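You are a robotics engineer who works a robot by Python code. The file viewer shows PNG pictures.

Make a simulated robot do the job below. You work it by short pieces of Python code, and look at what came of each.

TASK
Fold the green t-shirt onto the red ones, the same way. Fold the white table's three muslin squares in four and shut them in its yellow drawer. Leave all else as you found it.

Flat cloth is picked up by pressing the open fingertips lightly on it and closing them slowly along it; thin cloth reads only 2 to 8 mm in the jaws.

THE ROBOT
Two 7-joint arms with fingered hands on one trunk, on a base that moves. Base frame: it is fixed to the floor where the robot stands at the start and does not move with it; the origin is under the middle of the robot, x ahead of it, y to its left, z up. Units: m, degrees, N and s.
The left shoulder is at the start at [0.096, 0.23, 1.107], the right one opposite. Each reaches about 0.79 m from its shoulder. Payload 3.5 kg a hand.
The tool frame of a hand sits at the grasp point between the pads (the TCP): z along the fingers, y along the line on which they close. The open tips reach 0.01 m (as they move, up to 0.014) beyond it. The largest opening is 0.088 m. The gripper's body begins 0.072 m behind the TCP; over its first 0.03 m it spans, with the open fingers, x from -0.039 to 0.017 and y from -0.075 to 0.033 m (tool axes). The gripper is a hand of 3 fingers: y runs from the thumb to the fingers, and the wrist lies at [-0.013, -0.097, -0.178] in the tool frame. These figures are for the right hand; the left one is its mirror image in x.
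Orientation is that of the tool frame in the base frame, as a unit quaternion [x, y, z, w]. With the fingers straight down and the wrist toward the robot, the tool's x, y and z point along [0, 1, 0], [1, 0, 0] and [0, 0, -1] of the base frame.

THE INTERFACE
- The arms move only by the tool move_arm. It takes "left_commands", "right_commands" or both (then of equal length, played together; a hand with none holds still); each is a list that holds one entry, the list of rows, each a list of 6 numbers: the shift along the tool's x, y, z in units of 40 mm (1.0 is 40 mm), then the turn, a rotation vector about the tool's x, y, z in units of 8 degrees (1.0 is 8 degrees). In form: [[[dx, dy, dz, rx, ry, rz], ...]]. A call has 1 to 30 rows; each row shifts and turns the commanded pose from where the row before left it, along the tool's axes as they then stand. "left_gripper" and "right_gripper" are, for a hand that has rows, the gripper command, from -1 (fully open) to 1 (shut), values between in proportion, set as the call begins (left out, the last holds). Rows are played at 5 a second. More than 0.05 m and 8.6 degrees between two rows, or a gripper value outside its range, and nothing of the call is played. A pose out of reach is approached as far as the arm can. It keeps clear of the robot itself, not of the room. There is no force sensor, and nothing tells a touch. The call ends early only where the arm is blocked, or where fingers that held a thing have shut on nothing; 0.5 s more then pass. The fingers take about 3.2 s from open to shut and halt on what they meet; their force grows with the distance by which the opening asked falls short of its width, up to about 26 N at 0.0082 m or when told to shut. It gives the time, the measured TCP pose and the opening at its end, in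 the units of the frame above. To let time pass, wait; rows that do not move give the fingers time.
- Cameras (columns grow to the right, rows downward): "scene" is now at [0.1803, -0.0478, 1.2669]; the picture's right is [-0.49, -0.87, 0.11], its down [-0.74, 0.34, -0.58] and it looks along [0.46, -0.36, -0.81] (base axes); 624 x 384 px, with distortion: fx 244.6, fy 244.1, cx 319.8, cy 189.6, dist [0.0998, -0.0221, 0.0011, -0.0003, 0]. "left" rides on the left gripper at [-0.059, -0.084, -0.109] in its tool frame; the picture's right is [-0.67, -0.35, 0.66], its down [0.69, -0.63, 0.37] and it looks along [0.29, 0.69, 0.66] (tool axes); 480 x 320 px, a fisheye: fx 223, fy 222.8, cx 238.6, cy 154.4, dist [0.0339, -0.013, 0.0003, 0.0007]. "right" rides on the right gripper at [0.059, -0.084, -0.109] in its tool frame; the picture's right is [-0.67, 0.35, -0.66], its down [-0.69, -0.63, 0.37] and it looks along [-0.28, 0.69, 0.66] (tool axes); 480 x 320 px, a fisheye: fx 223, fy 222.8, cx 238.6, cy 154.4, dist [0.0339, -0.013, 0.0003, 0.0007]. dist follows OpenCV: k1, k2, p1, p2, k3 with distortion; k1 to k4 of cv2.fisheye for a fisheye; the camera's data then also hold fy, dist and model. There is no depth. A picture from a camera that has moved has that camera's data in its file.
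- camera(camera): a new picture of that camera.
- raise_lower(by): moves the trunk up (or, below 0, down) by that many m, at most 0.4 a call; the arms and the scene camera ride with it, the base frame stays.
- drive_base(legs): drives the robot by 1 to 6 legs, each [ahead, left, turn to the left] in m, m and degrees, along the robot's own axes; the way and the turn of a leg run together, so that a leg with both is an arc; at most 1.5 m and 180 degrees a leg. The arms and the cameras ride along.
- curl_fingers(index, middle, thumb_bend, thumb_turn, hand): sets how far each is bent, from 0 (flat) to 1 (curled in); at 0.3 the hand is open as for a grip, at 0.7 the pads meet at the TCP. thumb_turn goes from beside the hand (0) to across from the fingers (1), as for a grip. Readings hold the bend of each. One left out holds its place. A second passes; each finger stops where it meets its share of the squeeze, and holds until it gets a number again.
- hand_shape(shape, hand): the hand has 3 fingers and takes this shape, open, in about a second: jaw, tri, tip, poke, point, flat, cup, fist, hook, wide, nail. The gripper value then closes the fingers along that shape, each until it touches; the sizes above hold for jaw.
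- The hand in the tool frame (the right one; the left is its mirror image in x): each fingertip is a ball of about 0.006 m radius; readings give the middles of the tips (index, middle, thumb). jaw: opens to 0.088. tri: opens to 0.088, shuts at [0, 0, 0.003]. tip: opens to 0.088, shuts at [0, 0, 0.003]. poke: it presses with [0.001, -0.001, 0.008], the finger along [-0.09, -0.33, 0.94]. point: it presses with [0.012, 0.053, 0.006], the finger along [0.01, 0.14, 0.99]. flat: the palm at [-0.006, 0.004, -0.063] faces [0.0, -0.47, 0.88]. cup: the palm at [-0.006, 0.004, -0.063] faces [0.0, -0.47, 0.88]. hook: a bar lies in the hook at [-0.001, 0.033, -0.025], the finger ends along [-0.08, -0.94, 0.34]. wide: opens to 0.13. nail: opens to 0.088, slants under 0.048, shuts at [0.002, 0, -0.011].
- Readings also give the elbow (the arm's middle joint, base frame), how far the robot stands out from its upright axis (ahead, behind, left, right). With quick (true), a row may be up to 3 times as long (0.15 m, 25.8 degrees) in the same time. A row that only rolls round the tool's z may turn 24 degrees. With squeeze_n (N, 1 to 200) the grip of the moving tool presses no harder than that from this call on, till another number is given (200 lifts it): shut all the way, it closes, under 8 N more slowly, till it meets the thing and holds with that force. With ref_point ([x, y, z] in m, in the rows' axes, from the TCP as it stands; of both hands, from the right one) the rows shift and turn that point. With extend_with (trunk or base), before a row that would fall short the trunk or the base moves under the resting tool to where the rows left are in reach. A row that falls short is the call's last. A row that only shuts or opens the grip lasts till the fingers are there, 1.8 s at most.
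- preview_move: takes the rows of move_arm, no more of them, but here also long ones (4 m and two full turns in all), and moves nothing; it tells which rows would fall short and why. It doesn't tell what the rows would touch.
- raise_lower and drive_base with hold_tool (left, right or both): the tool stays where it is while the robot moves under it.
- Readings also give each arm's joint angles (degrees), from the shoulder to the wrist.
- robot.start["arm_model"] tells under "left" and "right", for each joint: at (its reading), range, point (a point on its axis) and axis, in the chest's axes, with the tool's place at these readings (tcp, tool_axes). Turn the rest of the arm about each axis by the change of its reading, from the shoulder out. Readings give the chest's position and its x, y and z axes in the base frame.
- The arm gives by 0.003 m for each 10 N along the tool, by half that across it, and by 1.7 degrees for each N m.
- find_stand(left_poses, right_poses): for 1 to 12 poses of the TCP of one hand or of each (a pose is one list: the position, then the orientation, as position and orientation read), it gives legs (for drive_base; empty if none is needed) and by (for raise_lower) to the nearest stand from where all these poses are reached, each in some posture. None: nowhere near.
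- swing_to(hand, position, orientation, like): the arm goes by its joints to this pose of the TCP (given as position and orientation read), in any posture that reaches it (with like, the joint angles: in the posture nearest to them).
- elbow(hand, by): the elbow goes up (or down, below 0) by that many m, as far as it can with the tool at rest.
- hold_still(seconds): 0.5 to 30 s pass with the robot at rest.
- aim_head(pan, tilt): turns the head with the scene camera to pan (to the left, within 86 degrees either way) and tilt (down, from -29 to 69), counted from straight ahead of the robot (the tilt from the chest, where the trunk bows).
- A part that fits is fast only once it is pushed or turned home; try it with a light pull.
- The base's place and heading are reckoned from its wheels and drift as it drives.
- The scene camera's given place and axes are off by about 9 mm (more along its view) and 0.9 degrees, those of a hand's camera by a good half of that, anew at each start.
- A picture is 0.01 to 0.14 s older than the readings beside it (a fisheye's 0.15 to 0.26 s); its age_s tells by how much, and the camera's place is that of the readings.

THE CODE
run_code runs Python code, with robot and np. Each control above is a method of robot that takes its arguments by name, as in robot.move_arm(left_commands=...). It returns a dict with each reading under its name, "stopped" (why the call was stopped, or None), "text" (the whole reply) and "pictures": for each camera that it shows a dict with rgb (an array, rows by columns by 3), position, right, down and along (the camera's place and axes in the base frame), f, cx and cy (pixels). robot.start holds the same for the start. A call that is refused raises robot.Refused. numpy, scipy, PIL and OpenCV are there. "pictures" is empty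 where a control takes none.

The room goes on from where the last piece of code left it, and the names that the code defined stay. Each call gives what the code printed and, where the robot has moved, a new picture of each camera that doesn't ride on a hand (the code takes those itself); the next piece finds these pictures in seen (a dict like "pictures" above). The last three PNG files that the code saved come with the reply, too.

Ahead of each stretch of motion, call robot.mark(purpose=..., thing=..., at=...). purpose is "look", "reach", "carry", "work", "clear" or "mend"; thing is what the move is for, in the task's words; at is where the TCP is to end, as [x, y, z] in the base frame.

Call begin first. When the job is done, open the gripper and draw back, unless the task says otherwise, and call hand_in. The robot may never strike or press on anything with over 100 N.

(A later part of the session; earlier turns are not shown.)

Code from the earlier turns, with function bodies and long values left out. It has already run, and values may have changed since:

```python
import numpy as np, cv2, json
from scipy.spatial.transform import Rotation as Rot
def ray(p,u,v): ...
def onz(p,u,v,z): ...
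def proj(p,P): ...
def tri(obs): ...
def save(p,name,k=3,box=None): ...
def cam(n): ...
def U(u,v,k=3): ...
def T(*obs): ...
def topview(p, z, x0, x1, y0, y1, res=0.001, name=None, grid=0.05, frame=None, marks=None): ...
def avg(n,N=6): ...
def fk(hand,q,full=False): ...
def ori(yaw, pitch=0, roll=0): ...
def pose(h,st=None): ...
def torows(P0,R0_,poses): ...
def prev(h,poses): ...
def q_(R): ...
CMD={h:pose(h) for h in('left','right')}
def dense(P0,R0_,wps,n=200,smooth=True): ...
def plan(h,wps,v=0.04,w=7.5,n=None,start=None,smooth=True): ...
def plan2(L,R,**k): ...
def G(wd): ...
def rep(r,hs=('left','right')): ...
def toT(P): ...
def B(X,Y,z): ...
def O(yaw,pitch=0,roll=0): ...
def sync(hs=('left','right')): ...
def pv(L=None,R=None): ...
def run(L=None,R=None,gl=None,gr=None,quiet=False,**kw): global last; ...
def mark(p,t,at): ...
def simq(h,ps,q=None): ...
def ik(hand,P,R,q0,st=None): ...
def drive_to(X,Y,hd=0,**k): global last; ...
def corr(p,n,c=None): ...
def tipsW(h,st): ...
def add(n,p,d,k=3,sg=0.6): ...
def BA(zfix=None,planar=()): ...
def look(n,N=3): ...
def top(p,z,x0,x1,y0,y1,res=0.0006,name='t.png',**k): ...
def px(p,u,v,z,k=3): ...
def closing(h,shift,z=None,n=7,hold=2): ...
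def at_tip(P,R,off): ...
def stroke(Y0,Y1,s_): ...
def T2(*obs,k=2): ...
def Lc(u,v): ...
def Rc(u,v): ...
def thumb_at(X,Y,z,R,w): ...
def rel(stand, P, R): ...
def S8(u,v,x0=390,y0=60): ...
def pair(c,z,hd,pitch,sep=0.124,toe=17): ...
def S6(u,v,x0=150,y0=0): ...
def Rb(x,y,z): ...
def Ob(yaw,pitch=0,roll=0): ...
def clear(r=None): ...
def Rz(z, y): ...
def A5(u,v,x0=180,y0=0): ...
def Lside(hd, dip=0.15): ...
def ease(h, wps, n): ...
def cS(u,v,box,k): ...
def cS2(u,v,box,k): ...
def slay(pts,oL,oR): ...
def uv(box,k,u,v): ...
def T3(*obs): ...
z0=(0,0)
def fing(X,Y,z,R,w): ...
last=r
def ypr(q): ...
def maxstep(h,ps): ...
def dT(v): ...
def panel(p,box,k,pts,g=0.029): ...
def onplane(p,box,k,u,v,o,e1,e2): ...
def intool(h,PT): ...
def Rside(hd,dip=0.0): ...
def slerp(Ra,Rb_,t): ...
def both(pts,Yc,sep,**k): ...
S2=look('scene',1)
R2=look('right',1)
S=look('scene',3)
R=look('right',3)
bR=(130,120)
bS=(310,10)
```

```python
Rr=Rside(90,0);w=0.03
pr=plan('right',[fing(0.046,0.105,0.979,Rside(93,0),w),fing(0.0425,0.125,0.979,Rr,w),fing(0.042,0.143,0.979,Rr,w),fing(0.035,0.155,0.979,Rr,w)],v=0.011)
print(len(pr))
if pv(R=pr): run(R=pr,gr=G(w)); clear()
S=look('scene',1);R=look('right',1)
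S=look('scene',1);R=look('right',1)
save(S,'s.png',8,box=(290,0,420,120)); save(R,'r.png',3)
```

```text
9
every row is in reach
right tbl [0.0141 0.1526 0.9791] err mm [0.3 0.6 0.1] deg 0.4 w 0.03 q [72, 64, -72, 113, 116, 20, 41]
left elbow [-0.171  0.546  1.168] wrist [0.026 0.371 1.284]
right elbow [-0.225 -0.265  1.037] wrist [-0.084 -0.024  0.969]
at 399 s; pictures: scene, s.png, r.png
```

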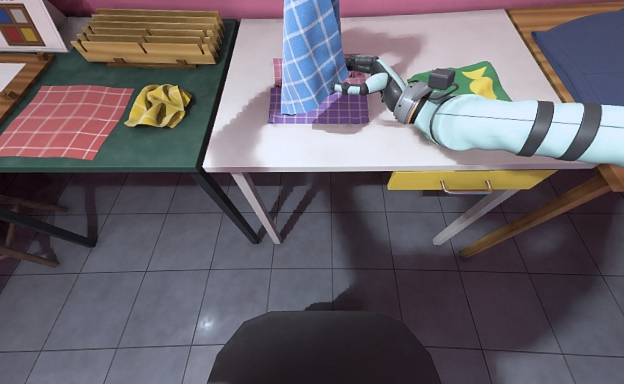

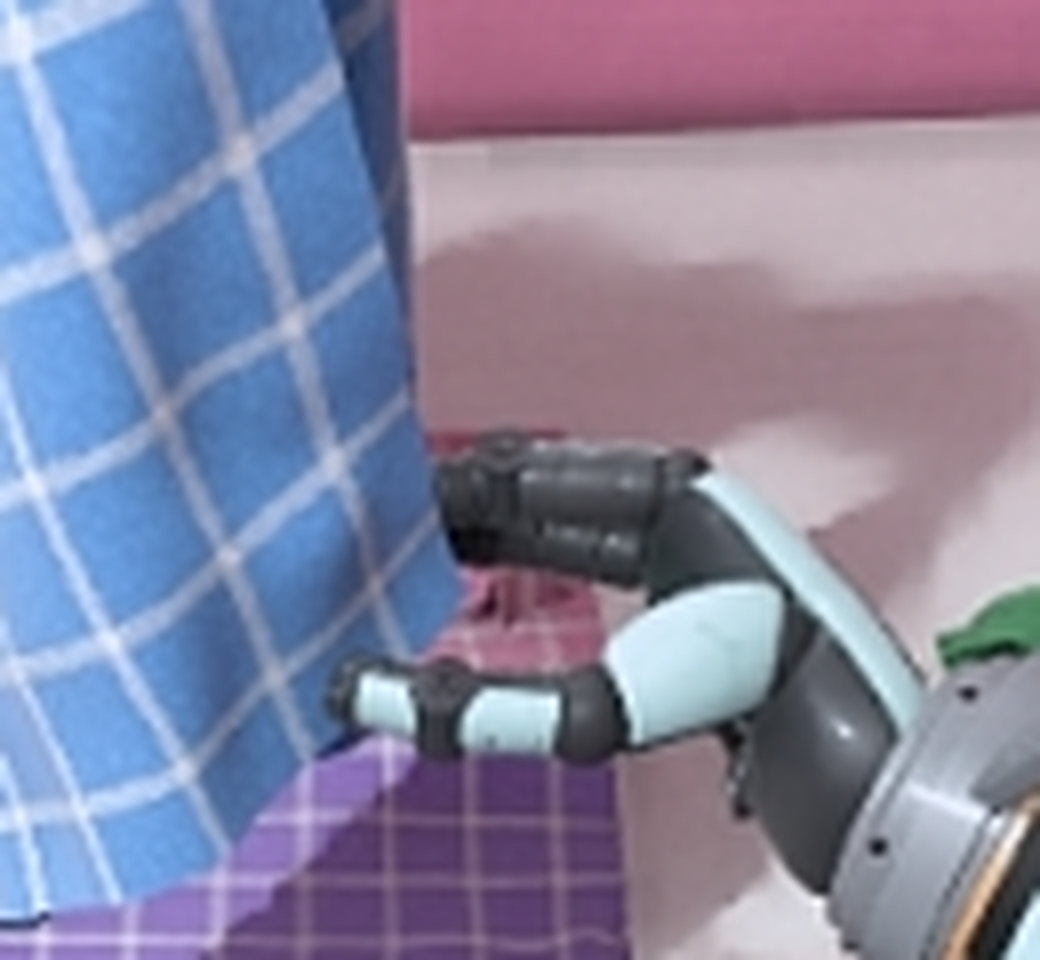

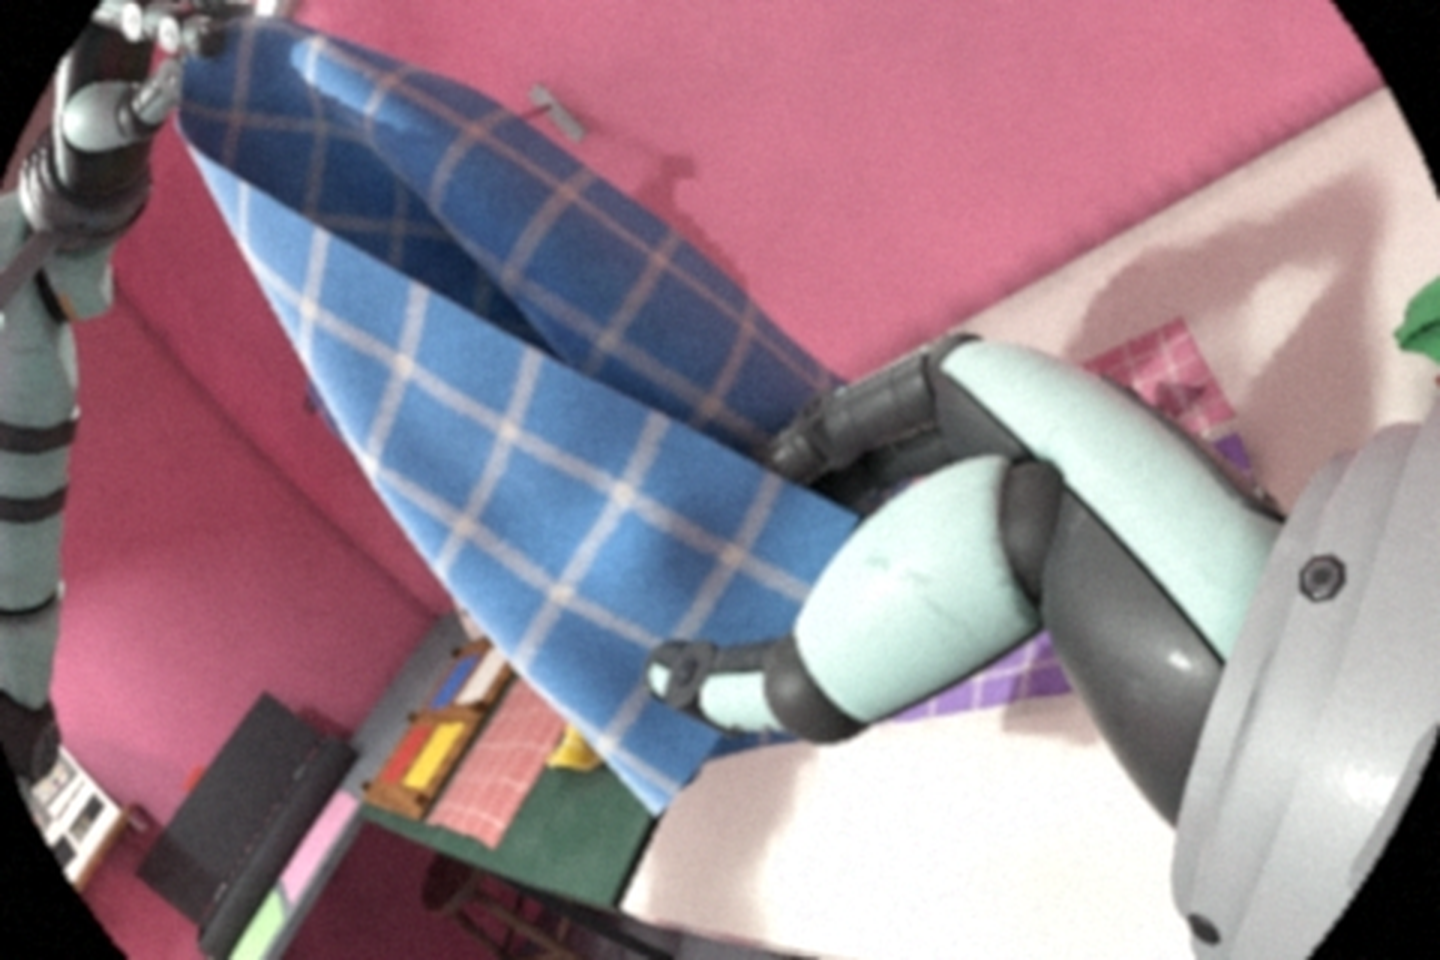

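```python
run(R=closing('right',0.005,n=5,hold=2),gr=1)
S=look('scene',1);R=look('right',1)
save(S,'s.png',8,box=(290,0,420,120)); save(R,'r.png',3); print(last['right_bend'],last['right_fingertips'])
```

```text
right tbl [0.0194 0.1521 0.9788] err mm [ 0.4  0.  -0.2] deg 0.1 w 0.0 q [72, 63, -72, 112, 115, 20, 42]
[0.71, 0.71, 0.7, 1.0] [[0.005, 0.0021, 0.0028], [-0.0095, 0.0012, 0.0047], [-0.0003, -0.0084, 0.0041]]
at 401 s; pictures: scene, s.png, r.png
```

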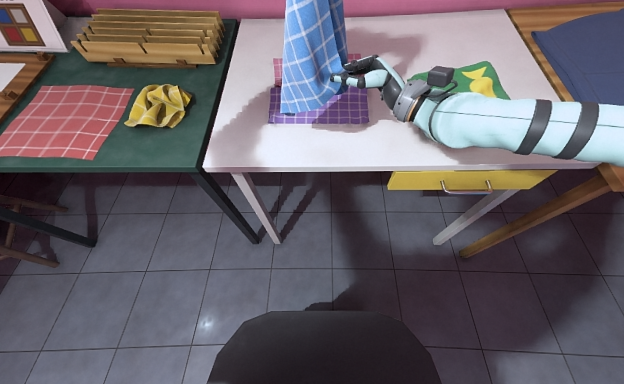

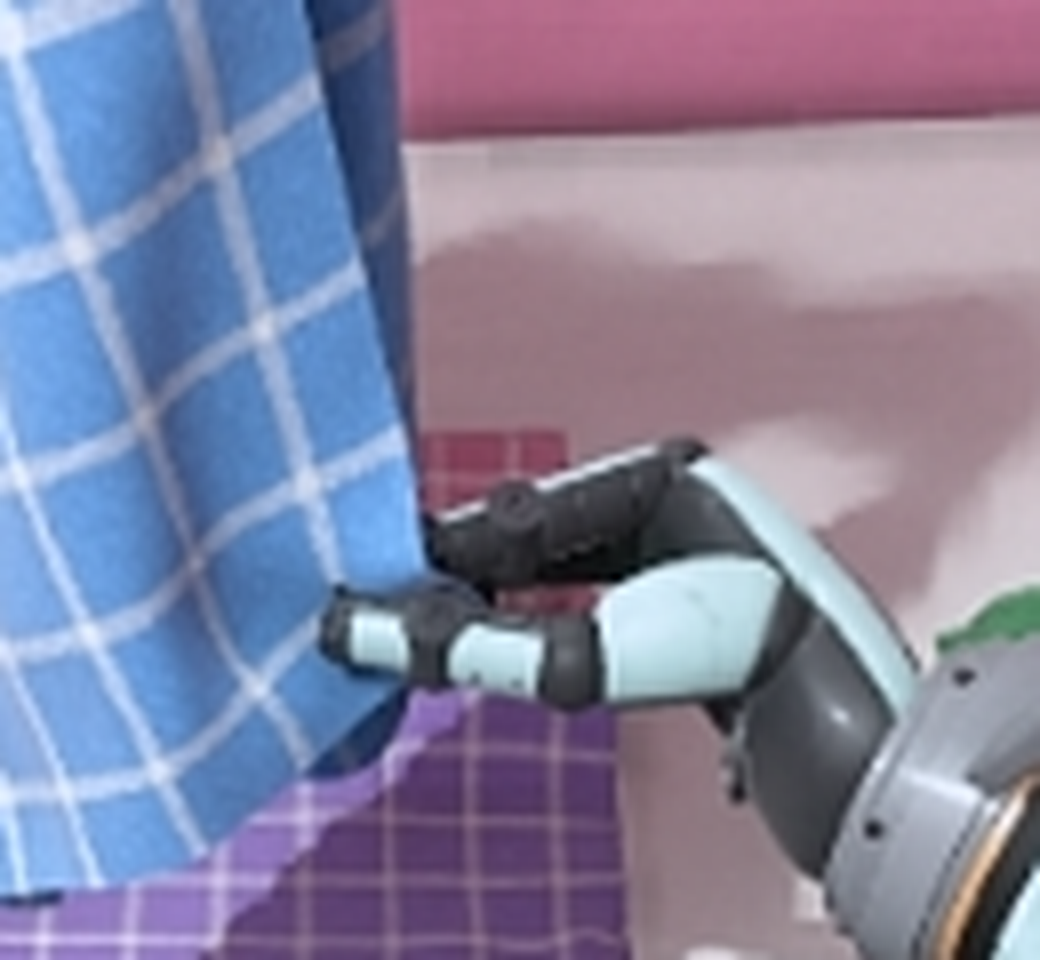

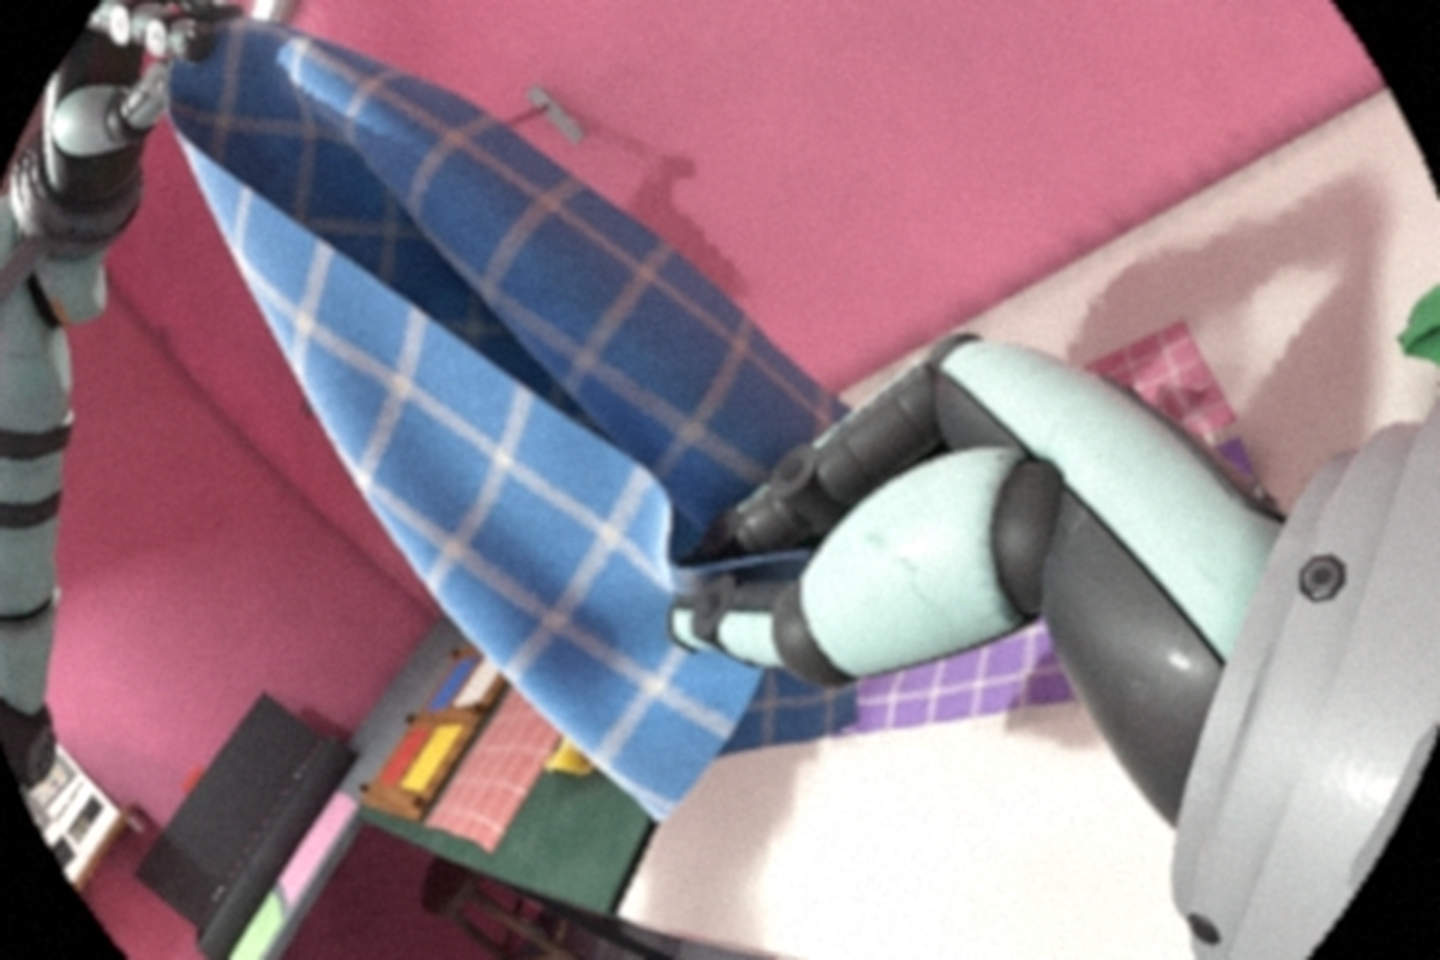

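```python
mark('work','blue muslin square',B(-0.03,0.07,1.045))
Yc=0.186;sep=0.226
Rl0=CMD['left'][1];Rr0=CMD['right'][1];Rl1=O(-20,12);Rr1=O(20,12)
Pl0=toT(CMD['left'][0]);Pr0=toT(CMD['right'][0])
c0=(Pl0+Pr0)/2;d0=Pl0-Pr0;c1=np.array([-0.035,Yc,1.045]);d1=np.array([0,sep,0])
n=15;pl=[];pr=[]
for i in range(1,n+1):
    t=0.75*i/n+0.25*(0.5-0.5*np.cos(np.pi*i/n))
    c=c0+(c1-c0)*t+np.array([0,0,0.025*np.sin(np.pi*t)]);d=d0*(1-t)+d1*t;d=d/np.linalg.norm(d)*(0.216+(sep-0.216)*t**2)
    pl.append((B(*(c+d/2)),slerp(Rl0,Rl1,t)));pr.append((B(*(c-d/2)),slerp(Rr0,Rr1,t)))
print(maxstep('left',pl),maxstep('right',pr))
if pv(L=pl,R=pr): run(L=pl,R=pr); clear()
S=look('scene',1);S=look('scene',1);R=look('right',1);L=look('left',1)
save(S,'s.png',2.5); save(R,'r.png',2); save(L,'l.png',2)
```

```text
(np.float64(0.019324887788060793), np.float64(4.721983713608523)) (np.float64(0.01241957325190743), np.float64(6.873116087410958))
right hand would fall short: row 10, 11, 12, 13, 14, 15 (row 10: joint 3, 5 at its end (1 is at the shoulder); short by 0.007 m and 5.0 degrees; another posture of the arm reaches the last pose; with extend_with the robot looks for a place from which the rows are in reach)
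at 402 s; pictures: scene, s.png, r.png, l.png
```

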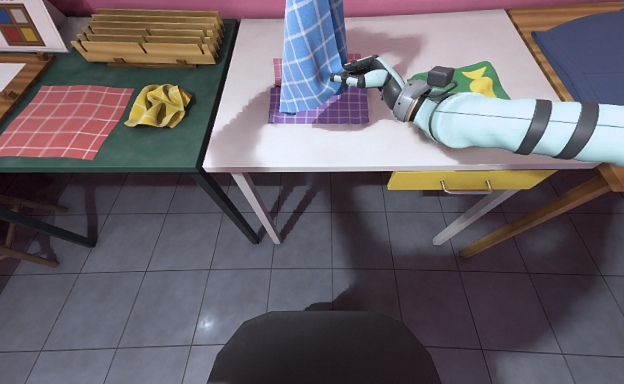

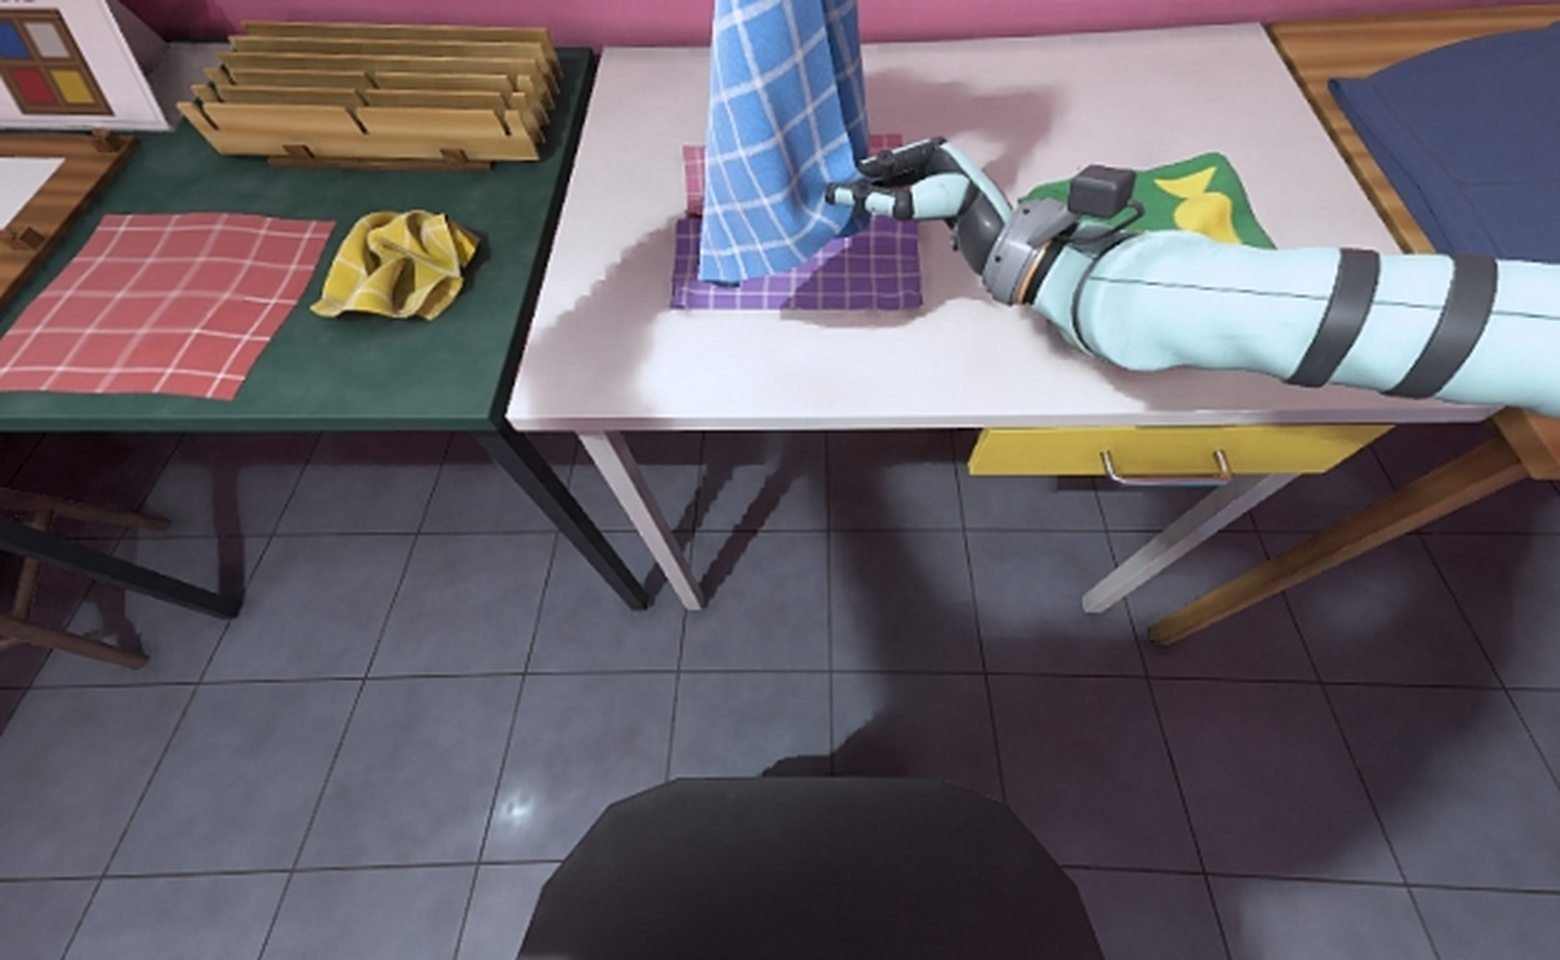

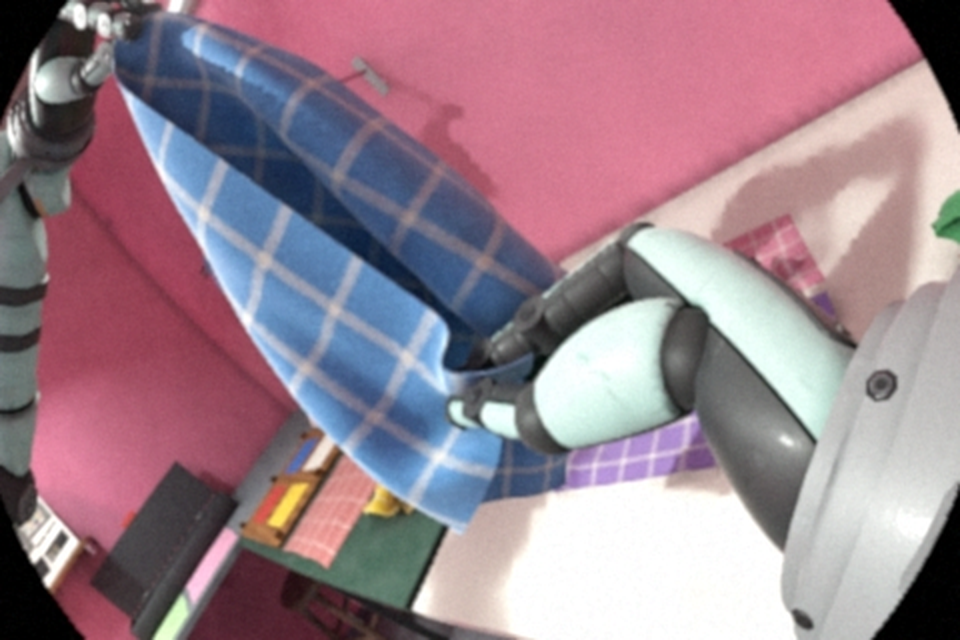

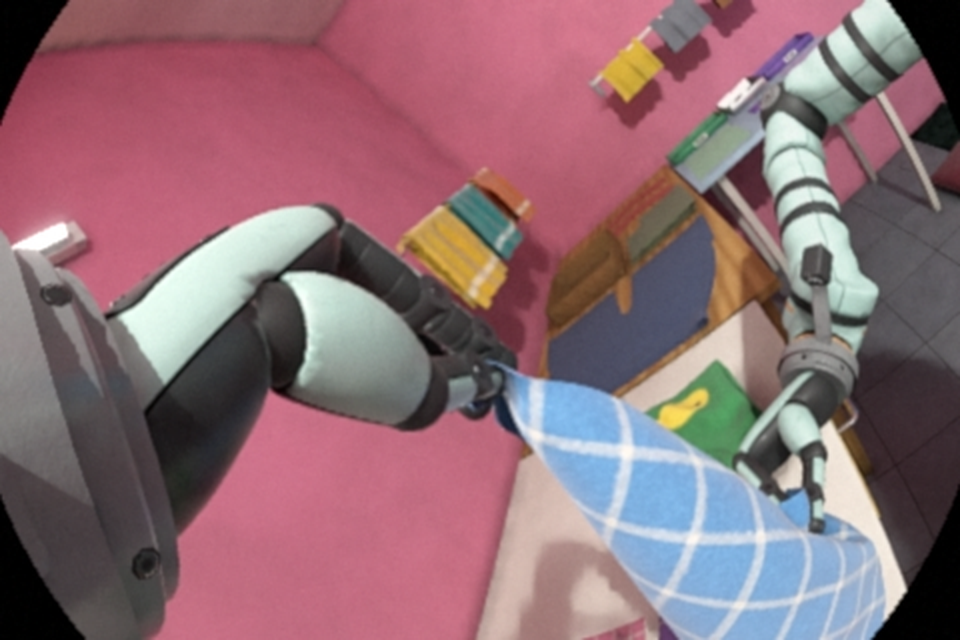

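```python
def stretch(c1,sep,Rl1,Rr1,n=15,s0=0.216,e=1.0):
    d1=np.array([0,sep,0]);pl=[];pr=[]
    for i in range(1,n+1):
        t=0.75*i/n+0.25*(0.5-0.5*np.cos(np.pi*i/n))
        c=c0+(np.array(c1)-c0)*t+np.array([0,0,0.025*np.sin(np.pi*t)]);d=d0*(1-t)+d1*t;d=d/np.linalg.norm(d)*(s0+(sep-s0)*t**2)
        pl.append((B(*(c+d/2)),slerp(Rl0,Rl1,t)));pr.append((B(*(c-d/2)),slerp(Rr0,Rr1,t**e)))
    return pl,pr
for X,toe,pit in ((-0.035,20,30),(-0.035,35,20),(0.0,20,20),(-0.035,10,25),(-0.035,30,35)):
    pl,pr=stretch((X,Yc,1.045),sep,O(-toe,pit),O(toe,pit)); print(X,toe,pit); pv(L=pl,R=pr); simq('right',pr)
```

```text
-0.035 20 30
right hand would fall short: row 11, 12, 13, 14 (row 11: joint 3, 5 at its end (1 is at the shoulder); short by 0.005 m and 3.0 degrees; another posture of the arm reaches the last pose; with extend_with the robot looks for a place from which the rows are in reach)
right [ 153.   67. -144.  141.  161.   60.  -57.] 0.015 [ 0.36 -0.4   1.31]
-0.035 35 20
right hand would fall short: row 13, 14, 15 (row 13: joint 3, 5 at its end (1 is at the shoulder); short by 0.004 m and 5.0 degrees; another posture of the arm reaches the last pose; with extend_with the robot looks for a place from which the rows are in reach)
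right [ 155.   72. -144.  126.  161.   11.  -37.] 0.0156 [ 0.33 -0.41  1.3 ]
0.0 20 20
right hand would fall short: row 11, 12, 13, 14, 15 (row 11: joint 3, 5 at its end (1 is at the shoulder); short by 0.007 m and 7.0 degrees; another posture of the arm reaches the last pose; with extend_with the robot looks for a place from which the rows are in reach)
right [ 150.   67. -144.  130.  161.   38.  -45.] 0.0213 [ 0.36 -0.4   1.3 ]
-0.035 10 25
right hand would fall short: row 9, 10, 11, 12, 13, 14, 15 (row 9: joint 3, 5 at its end (1 is at the shoulder); short by 0.004 m and 2.0 degrees; another posture of the arm reaches the last pose; with extend_with the robot looks for a place from which the rows are in reach)
right [ 151.   62. -144.  141.  161.   69.  -55.] 0.0276 [ 0.38 -0.38  1.31]
-0.035 30 35
every row is in reach
right [ 154.   73. -144.  140.  161.   47.  -57.] 0.0036 [ 0.33 -0.42  1.3 ]
at 402 s; pictures: scene
```

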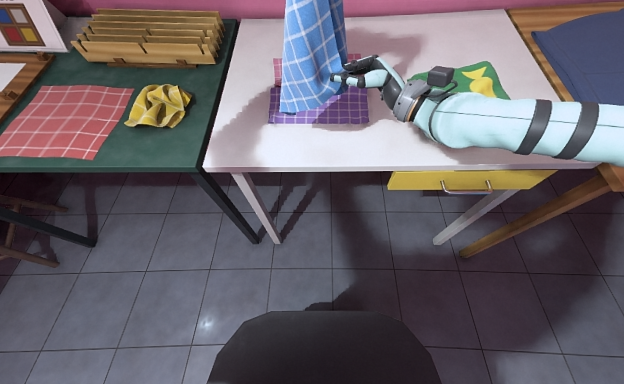

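```python
r=robot.elbow(hand='right',by=0.11); last=r; print(r['stopped']); clear(); print(r['right_joint angles'])
pl,pr=stretch((-0.035,Yc,1.045),sep,O(-20,12),O(20,12))
ok=pv(L=pl,R=pr); simq('right',pr); simq('left',pl)
if ok:
    run(L=pl,R=pr); clear()
    S=look('scene',1);S=look('scene',1);R=look('right',1);L=look('left',1)
    save(S,'s.png',2.5); save(R,'r.png',2); save(L,'l.png',2)
```

```text
None
left elbow [-0.171  0.546  1.168] wrist [0.026 0.372 1.283]
right elbow [-0.189 -0.223  1.144] wrist [-0.079 -0.024  0.968]
[104.1, 61.8, -114.6, 111.5, 100.7, 47.3, 58.7]
right hand would fall short: row 10, 11, 12, 13, 14, 15 (row 10: joint 3, 5 at its end (1 is at the shoulder); short by 0.007 m and 5.0 degrees; another posture of the arm reaches the last pose; with extend_with the robot looks for a place from which the rows are in reach)
right [ 152.   70. -124.  129.   80.  -47.   95.] 0.0 [ 0.35 -0.4   1.31]
left [124.  78. -91. 130.  86. -67.  90.] 0.0 [0.58 0.4  1.23]
at 404 s; pictures: scene
```

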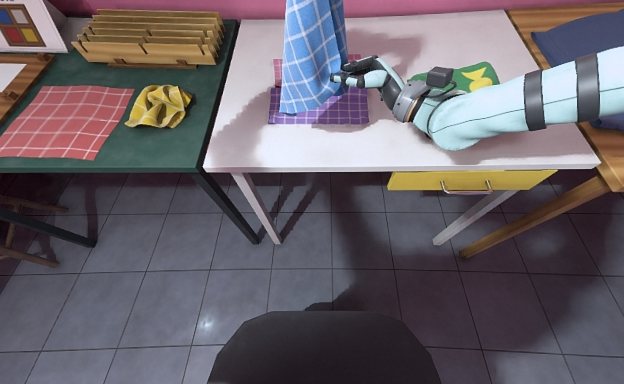

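```python
rep(last);clear()
print(c0,d0)
ps_=look('scene');save(ps_,'s.png',2)
for toe,pit in [(20,12),(20,20),(25,12),(30,12),(20,0),(30,35)]:
    pl,pr=stretch((-0.035,0.186,1.045),0.226,O(-toe,pit),O(toe,pit))
    print(toe,pit)
    q=np.array(last['right_joint angles'])
    for i,(p,r) in enumerate(pr):
        q,e,a,el=ik('right',p,r,q)
        if i%3==2: print('  ',q.round(0),round(e,4),round(a,1),toT(el).round(2))
```

```text
left tbl [0.0533 0.1891 1.191 ] err mm [-1.8 -0.4  1. ] deg 0.4 w 0.0 q [105, 55, -57, 76, 152, -59, -21]
right tbl [0.0195 0.1524 0.9788] err mm [ 0.5  0.3 -0.2] deg 0.1 w 0.0 q [104, 62, -115, 112, 101, 47, 59]
left elbow [-0.171  0.546  1.168] wrist [0.026 0.372 1.283]
right elbow [-0.189 -0.223  1.144] wrist [-0.079 -0.024  0.968]
[0.037  0.171  1.0845] [0.036 0.038 0.211]
20 12
   [ 115.   68. -121.  117.  109.   35.   52.] 0.0 0.0 [-0.21 -0.24  1.19]
   [ 135.   71. -135.  121.  121.   22.   41.] 0.0 0.0 [-0.25 -0.23  1.26]
   [ 152.   70. -144.  123.  161.    9.    0.] 0.0019 1.4 [-0.28 -0.22  1.3 ]
   [ 145.   77. -122.  127.   76.  -35.   95.] 0.0 0.0 [-0.29 -0.25  1.28]
   [ 152.   70. -124.  129.   80.  -47.   95.] 0.0 0.0 [-0.29 -0.22  1.31]
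20 20
   [ 115.   68. -121.  117.  110.   37.   48.] 0.0 0.0 [-0.21 -0.24  1.19]
   [ 135.   70. -136.  123.  125.   28.   33.] 0.0 0.0 [-0.25 -0.23  1.26]
   [ 151.   72. -144.  127.  161.   19.   -7.] 0.0007 0.5 [-0.28 -0.23  1.3 ]
   [ 152.   73. -144.  130.  161.   25.  -27.] 0.0162 11.2 [-0.29 -0.23  1.3 ]
   [ 151.   69. -144.  140.  161.   54.  -55.] 0.0248 16.7 [-0.28 -0.21  1.3 ]
25 12
   [ 115.   68. -121.  116.  106.   34.   53.] 0.0 0.0 [-0.21 -0.24  1.19]
   [ 132.   72. -132.  120.  116.   20.   44.] 0.0 0.0 [-0.25 -0.24  1.25]
   [ 152.   71. -144.  123.  151.    8.    9.] 0.0 0.0 [-0.28 -0.22  1.3 ]
   [ 143.   78. -121.  126.   79.  -31.   86.] 0.0 0.0 [-0.29 -0.25  1.27]
   [ 149.   73. -123.  128.   81.  -43.   86.] 0.0 0.0 [-0.29 -0.23  1.3 ]
30 12
   [ 114.   68. -120.  116.  104.   34.   55.] 0.0 0.0 [-0.21 -0.24  1.19]
   [ 129.   74. -128.  119.  110.   18.   48.] 0.0 0.0 [-0.25 -0.25  1.24]
   [ 151.   71. -144.  121.  117.    7.   40.] 0.0 0.0 [-0.28 -0.23  1.3 ]
   [ 146.   78. -126.  124.   83.  -24.   76.] 0.0 0.0 [-0.29 -0.25  1.28]
   [ 152.   73. -127.  127.   82.  -36.   77.] 0.0 0.0 [-0.29 -0.23  1.3 ]
20 0
   [ 116.   68. -121.  116.  106.   31.   58.] 0.0 0.0 [-0.21 -0.24  1.19]
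   [ 132.   73. -129.  118.  112.   11.   56.] 0.0 0.0 [-0.25 -0.24  1.25]
   [ 149.   71. -138.  119.  114.   -9.   59.] 0.0 0.0 [-0.28 -0.23  1.3 ]
   [ 160.   65. -141.  118.  114.  -23.   62.] 0.0 0.0 [-0.3  -0.19  1.34]
   [ 166.   56. -143.  119.  113.  -32.   64.] 0.0 0.0 [-0.3  -0.14  1.36]
30 35
   [ 113.   67. -120.  117.  108.   41.   45.] 0.0 0.0 [-0.21 -0.24  1.18]
   [ 127.   73. -130.  124.  119.   35.   26.] 0.0 0.0 [-0.24 -0.25  1.23]
   [ 146.   74. -144.  129.  134.   32.    2.] 0.0 0.0 [-0.28 -0.24  1.28]
   [ 153.   76. -144.  135.  159.   34.  -36.] 0.0 0.0 [-0.3  -0.24  1.29]
   [ 154.   73. -144.  140.  161.   47.  -57.] 0.0034 2.2 [-0.29 -0.23  1.3 ]
at 404 s; pictures: s.png
```

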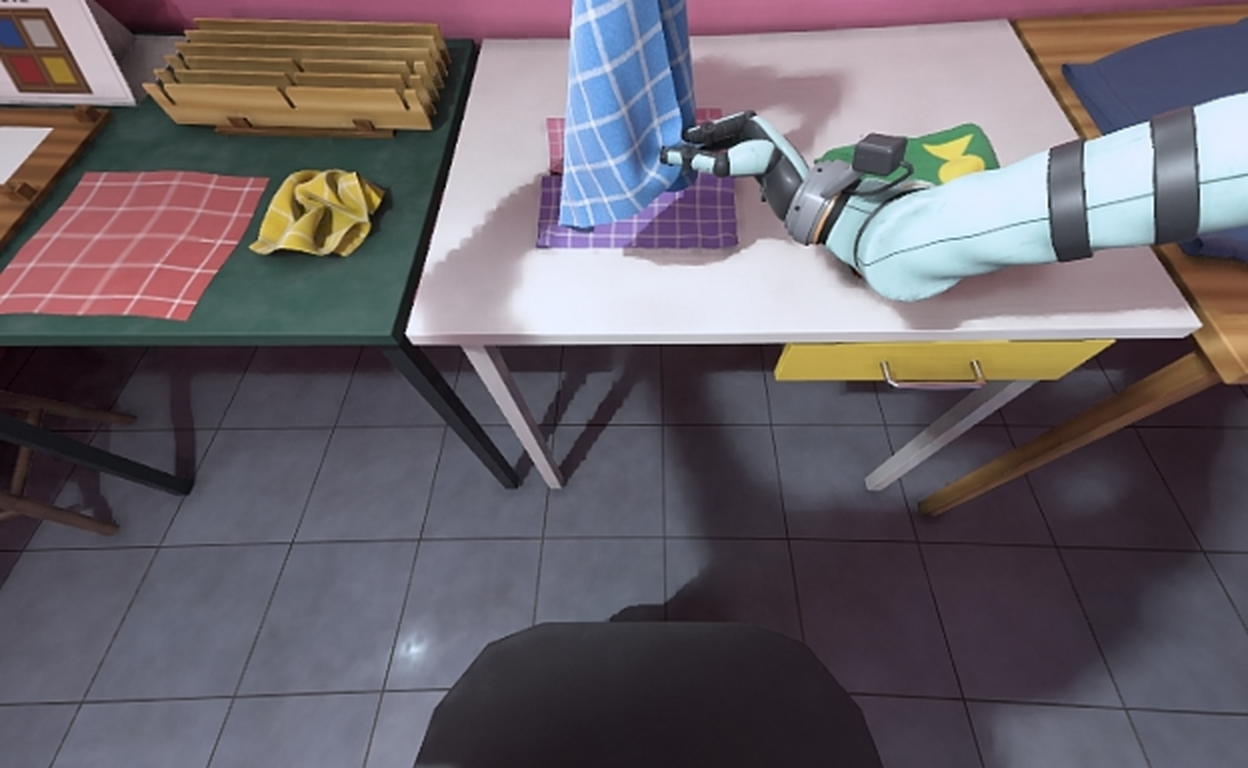

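```python
def stretch2(c1,sep,Rl1,Rr1,Rrm,tm=0.7,n=18,s0=0.216):
    pl,pr=stretch(c1,sep,Rl1,Rr1,n=n,s0=s0)
    out=[]
    for i,(p,r) in enumerate(pr):
        t=0.75*(i+1)/n+0.25*(0.5-0.5*np.cos(np.pi*(i+1)/n))
        R=slerp(Rr0,Rrm,t/tm) if t<tm else slerp(Rrm,Rr1,(t-tm)/(1-tm))
        out.append((p,R))
    return pl,out
for mid,tm in [((38,-8),0.7),((40,-15),0.7),((30,-5),0.8)]:
    Rrm=slerp(Rr0,O(*mid),0.8) if tm==0.7 else O(*mid)
    pl,pr=stretch2((-0.035,0.186,1.045),0.226,O(-20,12),O(20,12),Rrm,tm)
    print(mid,maxstep('left',pl),maxstep('right',pr))
    q=np.array(last['right_joint angles'])
    for i,(p,r) in enumerate(pr):
        q,e,a,el=ik('right',p,r,q)
        if i%3==2: print('  ',q.round(0),round(e,4),round(a,1),toT(el).round(2))
    print(pv(pl,pr))
```

```text
(38, -8) (np.float64(0.016098926101236276), np.float64(3.9305988221203108)) (np.float64(0.010357629726896701), np.float64(7.154359114228475))
   [ 113.   67. -119.  112.   95.   31.   67.] 0.0 0.0 [-0.21 -0.23  1.18]
   [ 131.   68. -132.  112.   71.   21.   91.] 0.0 0.0 [-0.23 -0.22  1.25]
   [ 148.   64. -144.  110.   24.   20.  131.] 0.0 0.0 [-0.26 -0.2   1.3 ]
   [ 156.   61. -144.  108.  -24.   27.  165.] 0.0 0.0 [-0.28 -0.17  1.33]
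   [ 158.   63. -144.  110.  -31.   23.  169.] 0.0131 10.5 [-0.29 -0.18  1.33]
   [ 158.   65. -144.  112.  -33.   17.  169.] 0.0262 20.8 [-0.29 -0.19  1.33]
every row is in reach
True
(40, -15) (np.float64(0.016098926101236276), np.float64(3.9305988221203108)) (np.float64(0.010357629726896703), np.float64(7.409943090938911))
   [ 114.   67. -119.  112.   91.   30.   71.] 0.0 0.0 [-0.21 -0.23  1.19]
   [ 135.   65. -138.  110.   63.   25.   99.] 0.0 0.0 [-0.23 -0.21  1.26]
   [ 148.   62. -144.  106.   14.   26.  140.] 0.0 0.0 [-0.25 -0.19  1.3 ]
   [ 155.   57. -144.  103.  -22.   37.  160.] 0.0 0.0 [-0.27 -0.16  1.33]
   [ 158.   61. -144.  109.  -32.   27.  169.] 0.0118 9.5 [-0.28 -0.17  1.34]
   [ 158.   65. -144.  112.  -33.   17.  169.] 0.0262 20.8 [-0.29 -0.19  1.33]
every row is in reach
True
(30, -5) (np.float64(0.016098926101236276), np.float64(3.9305988221203108)) (np.float64(0.010357629726896703), np.float64(7.540399281817231))
   [ 114.   67. -120.  113.  100.   30.   63.] 0.0 0.0 [-0.21 -0.23  1.19]
   [ 131.   69. -130.  114.   80.   13.   85.] 0.0 0.0 [-0.24 -0.23  1.24]
   [ 151.   63. -144.  113.   10.   12.  151.] 0.0 0.0 [-0.26 -0.19  1.31]
   [ 157.   58. -144.  107.  -28.   29.  169.] 0.0066 5.5 [-0.27 -0.16  1.33]
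   [ 160.   56. -144.  106.  -38.   34.  169.] 0.0149 11.7 [-0.28 -0.15  1.35]
   [ 158.   65. -144.  112.  -33.   17.  169.] 0.0262 20.8 [-0.29 -0.19  1.33]
every row is in reach
True
at 404 s; pictures: scene
```

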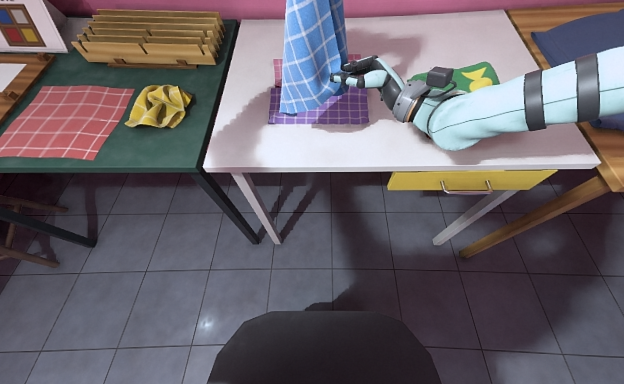

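```python
qa=np.array(last['right_joint angles']);qb=np.array([152,70,-124,129,80,-47,95.])
pl,pr=stretch((-0.035,0.186,1.045),0.226,O(-20,12),O(20,12),n=18)
qb=ik('right',pr[-1][0],pr[-1][1],qb)[0];print(qb.round(0))
cp=np.array(last['chest position']);cR=np.array(last['chest axes']).T
q=qa.copy();pr2=[]
for i in range(18):
    t=0.75*(i+1)/18+0.25*(0.5-0.5*np.cos(np.pi*(i+1)/18))
    P,R=fk('right',qa+(qb-qa)*t);P=cp+cR@P;R=cR@R
    pr2.append((pr[i][0],R if i<17 else pr[-1][1]))
    q,e,a,el=ik('right',*pr2[-1],q)
    print(i,(toT(P)-toT(pr[i][0])).round(3),q.round(0),round(e,4), 'd to slerp %.0f'%np.degrees(Rot.from_matrix(R@pr[i][1].T).magnitude()))
print(maxstep('right',pr2))
print(pv(pl,pr2))
lay=[(-0.035,0.968,20,12),(0.02,0.95,20,12),(0.09,0.90,20,12),(0.175,0.878,20,12),(0.14,0.877,20,14),(0.087,0.851,20,26),(0.045,0.819,20,36),(0.015,0.798,20,42),(0.014,0.785,20,44)]
Lw=[(B(X,0.186+0.117,z),O(-toe,pit)) for X,z,toe,pit in lay];Rw=[(B(X,0.186-0.117,z),O(toe,pit)) for X,z,toe,pit in lay]
print(pv(pl+Lw,pr2+Rw))
```

```text
[ 152.   70. -124.  129.   80.  -47.   95.]
0 [-0.008  0.013  0.002] [ 106.   63. -116.  110.   95.   43.   65.] 0.0 d to slerp 3
1 [-0.015  0.025  0.001] [ 109.   65. -117.  110.   89.   39.   72.] 0.0 d to slerp 6
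2 [-0.021  0.037 -0.001] [ 112.   66. -120.  109.   82.   36.   79.] 0.0 d to slerp 8
3 [-0.028  0.047 -0.004] [ 117.   66. -124.  108.   74.   34.   88.] 0.0 d to slerp 11
4 [-0.034  0.057 -0.009] [ 123.   66. -129.  108.   66.   33.   95.] 0.0 d to slerp 13
5 [-0.04   0.064 -0.015] [ 129.   66. -135.  107.   58.   33.  101.] 0.0 d to slerp 15
6 [-0.044  0.07  -0.022] [ 136.   64. -141.  107.   52.   33.  106.] 0.0 d to slerp 17
7 [-0.046  0.073 -0.029] [ 141.   64. -144.  107.   45.   31.  112.] 0.0 d to slerp 17
8 [-0.047  0.073 -0.035] [ 144.   65. -144.  108.   34.   27.  123.] 0.0 d to slerp 18
9 [-0.046  0.071 -0.041] [ 148.   66. -144.  109.   21.   24.  135.] 0.0 d to slerp 17
10 [-0.043  0.066 -0.044] [ 151.   66. -144.  111.    5.   20.  149.] 0.0 d to slerp 16
11 [-0.039  0.059 -0.045] [ 154.   66. -144.  113.  -13.   18.  167.] 0.0 d to slerp 15
12 [-0.033  0.05  -0.043] [ 155.   66. -144.  113.  -19.   18.  169.] 0.0041 d to slerp 13
13 [-0.027  0.04  -0.038] [ 156.   66. -144.  112.  -23.   19.  169.] 0.0087 d to slerp 11
14 [-0.02   0.03  -0.031] [ 157.   65. -144.  112.  -26.   19.  169.] 0.0133 d to slerp 8
15 [-0.013  0.02  -0.022] [ 157.   65. -144.  112.  -28.   18.  169.] 0.0177 d to slerp 6
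16 [-0.006  0.01  -0.011] [ 158.   65. -144.  112.  -31.   18.  169.] 0.0221 d to slerp 3
17 [ 0. -0. -0.] [ 158.   65. -144.  112.  -33.   17.  169.] 0.0262 d to slerp 0
(np.float64(0.010357691357780597), np.float64(6.11104658543633))
every row is in reach
True
every row is in reach
True
at 404 s; pictures: scene
```

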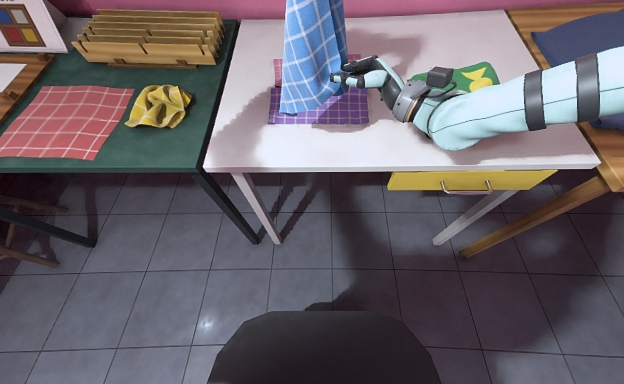

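```python
for toe,pit in [(20,0),(20,4),(22,6),(20,-4)]:
    pl3,pr3=stretch((-0.035,0.186,1.045),0.226,O(-20,12),O(toe,pit),n=18)
    print(toe,pit,pv(pl3+Lw,pr3+Rw))
r=robot.preview_move(right_commands=[torows(*CMD['right'],pr2)]);print({k:v for k,v in r.items() if k not in('pictures',)}.keys())
```

```text
every row is in reach
20 0 True
every row is in reach
20 4 True
right hand would fall short: row 12, 13, 14, 15, 16, 17, 18, 19, 20, 21 (row 12: joint 3 at its end (1 is at the shoulder); short by 0.006 m and 5.0 degrees; another posture of the arm reaches the last pose; with extend_with the robot looks for a place from which the rows are in reach)
22 6 False
every row is in reach
20 -4 True
dict_keys(['stopped', 'text', 'every row is in reach', 'right fingertips at the last pose, as now bent (base frame)'])
at 404 s; pictures: scene
```

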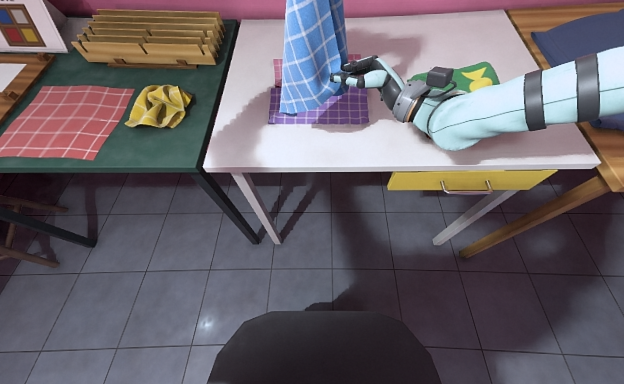

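```python
pl,pr=stretch2((-0.035,0.186,1.045),0.226,O(-20,12),O(20,12),slerp(Rr0,O(20,-6),0.75),0.75)
print(maxstep('left',pl),maxstep('right',pr))
if pv(pl+Lw,pr+Rw):
    mark('work','blue muslin square',pr[-1][0])
    run(pl,pr);clear()
    ps_=look('scene');save(ps_,'s.png',2)
    pL=look('left');pR=look('right');save(pL,'l.png',2);save(pR,'r.png',2)
```

```text
(np.float64(0.016098926101236276), np.float64(3.9305988221203108)) (np.float64(0.010357629726896697), np.float64(5.887359286631627))
every row is in reach
left tbl [-0.0362  0.2993  1.0459] err mm [-1.   0.6  0.9] deg 0.4 w 0.0 q [122, 79, -88, 130, 87, -68, 89]
right tbl [-0.0353  0.0728  1.0442] err mm [-0.3 -0.1 -0.8] deg 0.3 w 0.0 q [138, 75, -107, 129, 84, -59, 93]
left elbow [-0.261  0.626  1.227] wrist [-0.158  0.359  1.201]
right elbow [-0.269 -0.238  1.271] wrist [-0.157  0.017  1.2  ]
at 410 s; pictures: scene, s.png, l.png, r.png
```

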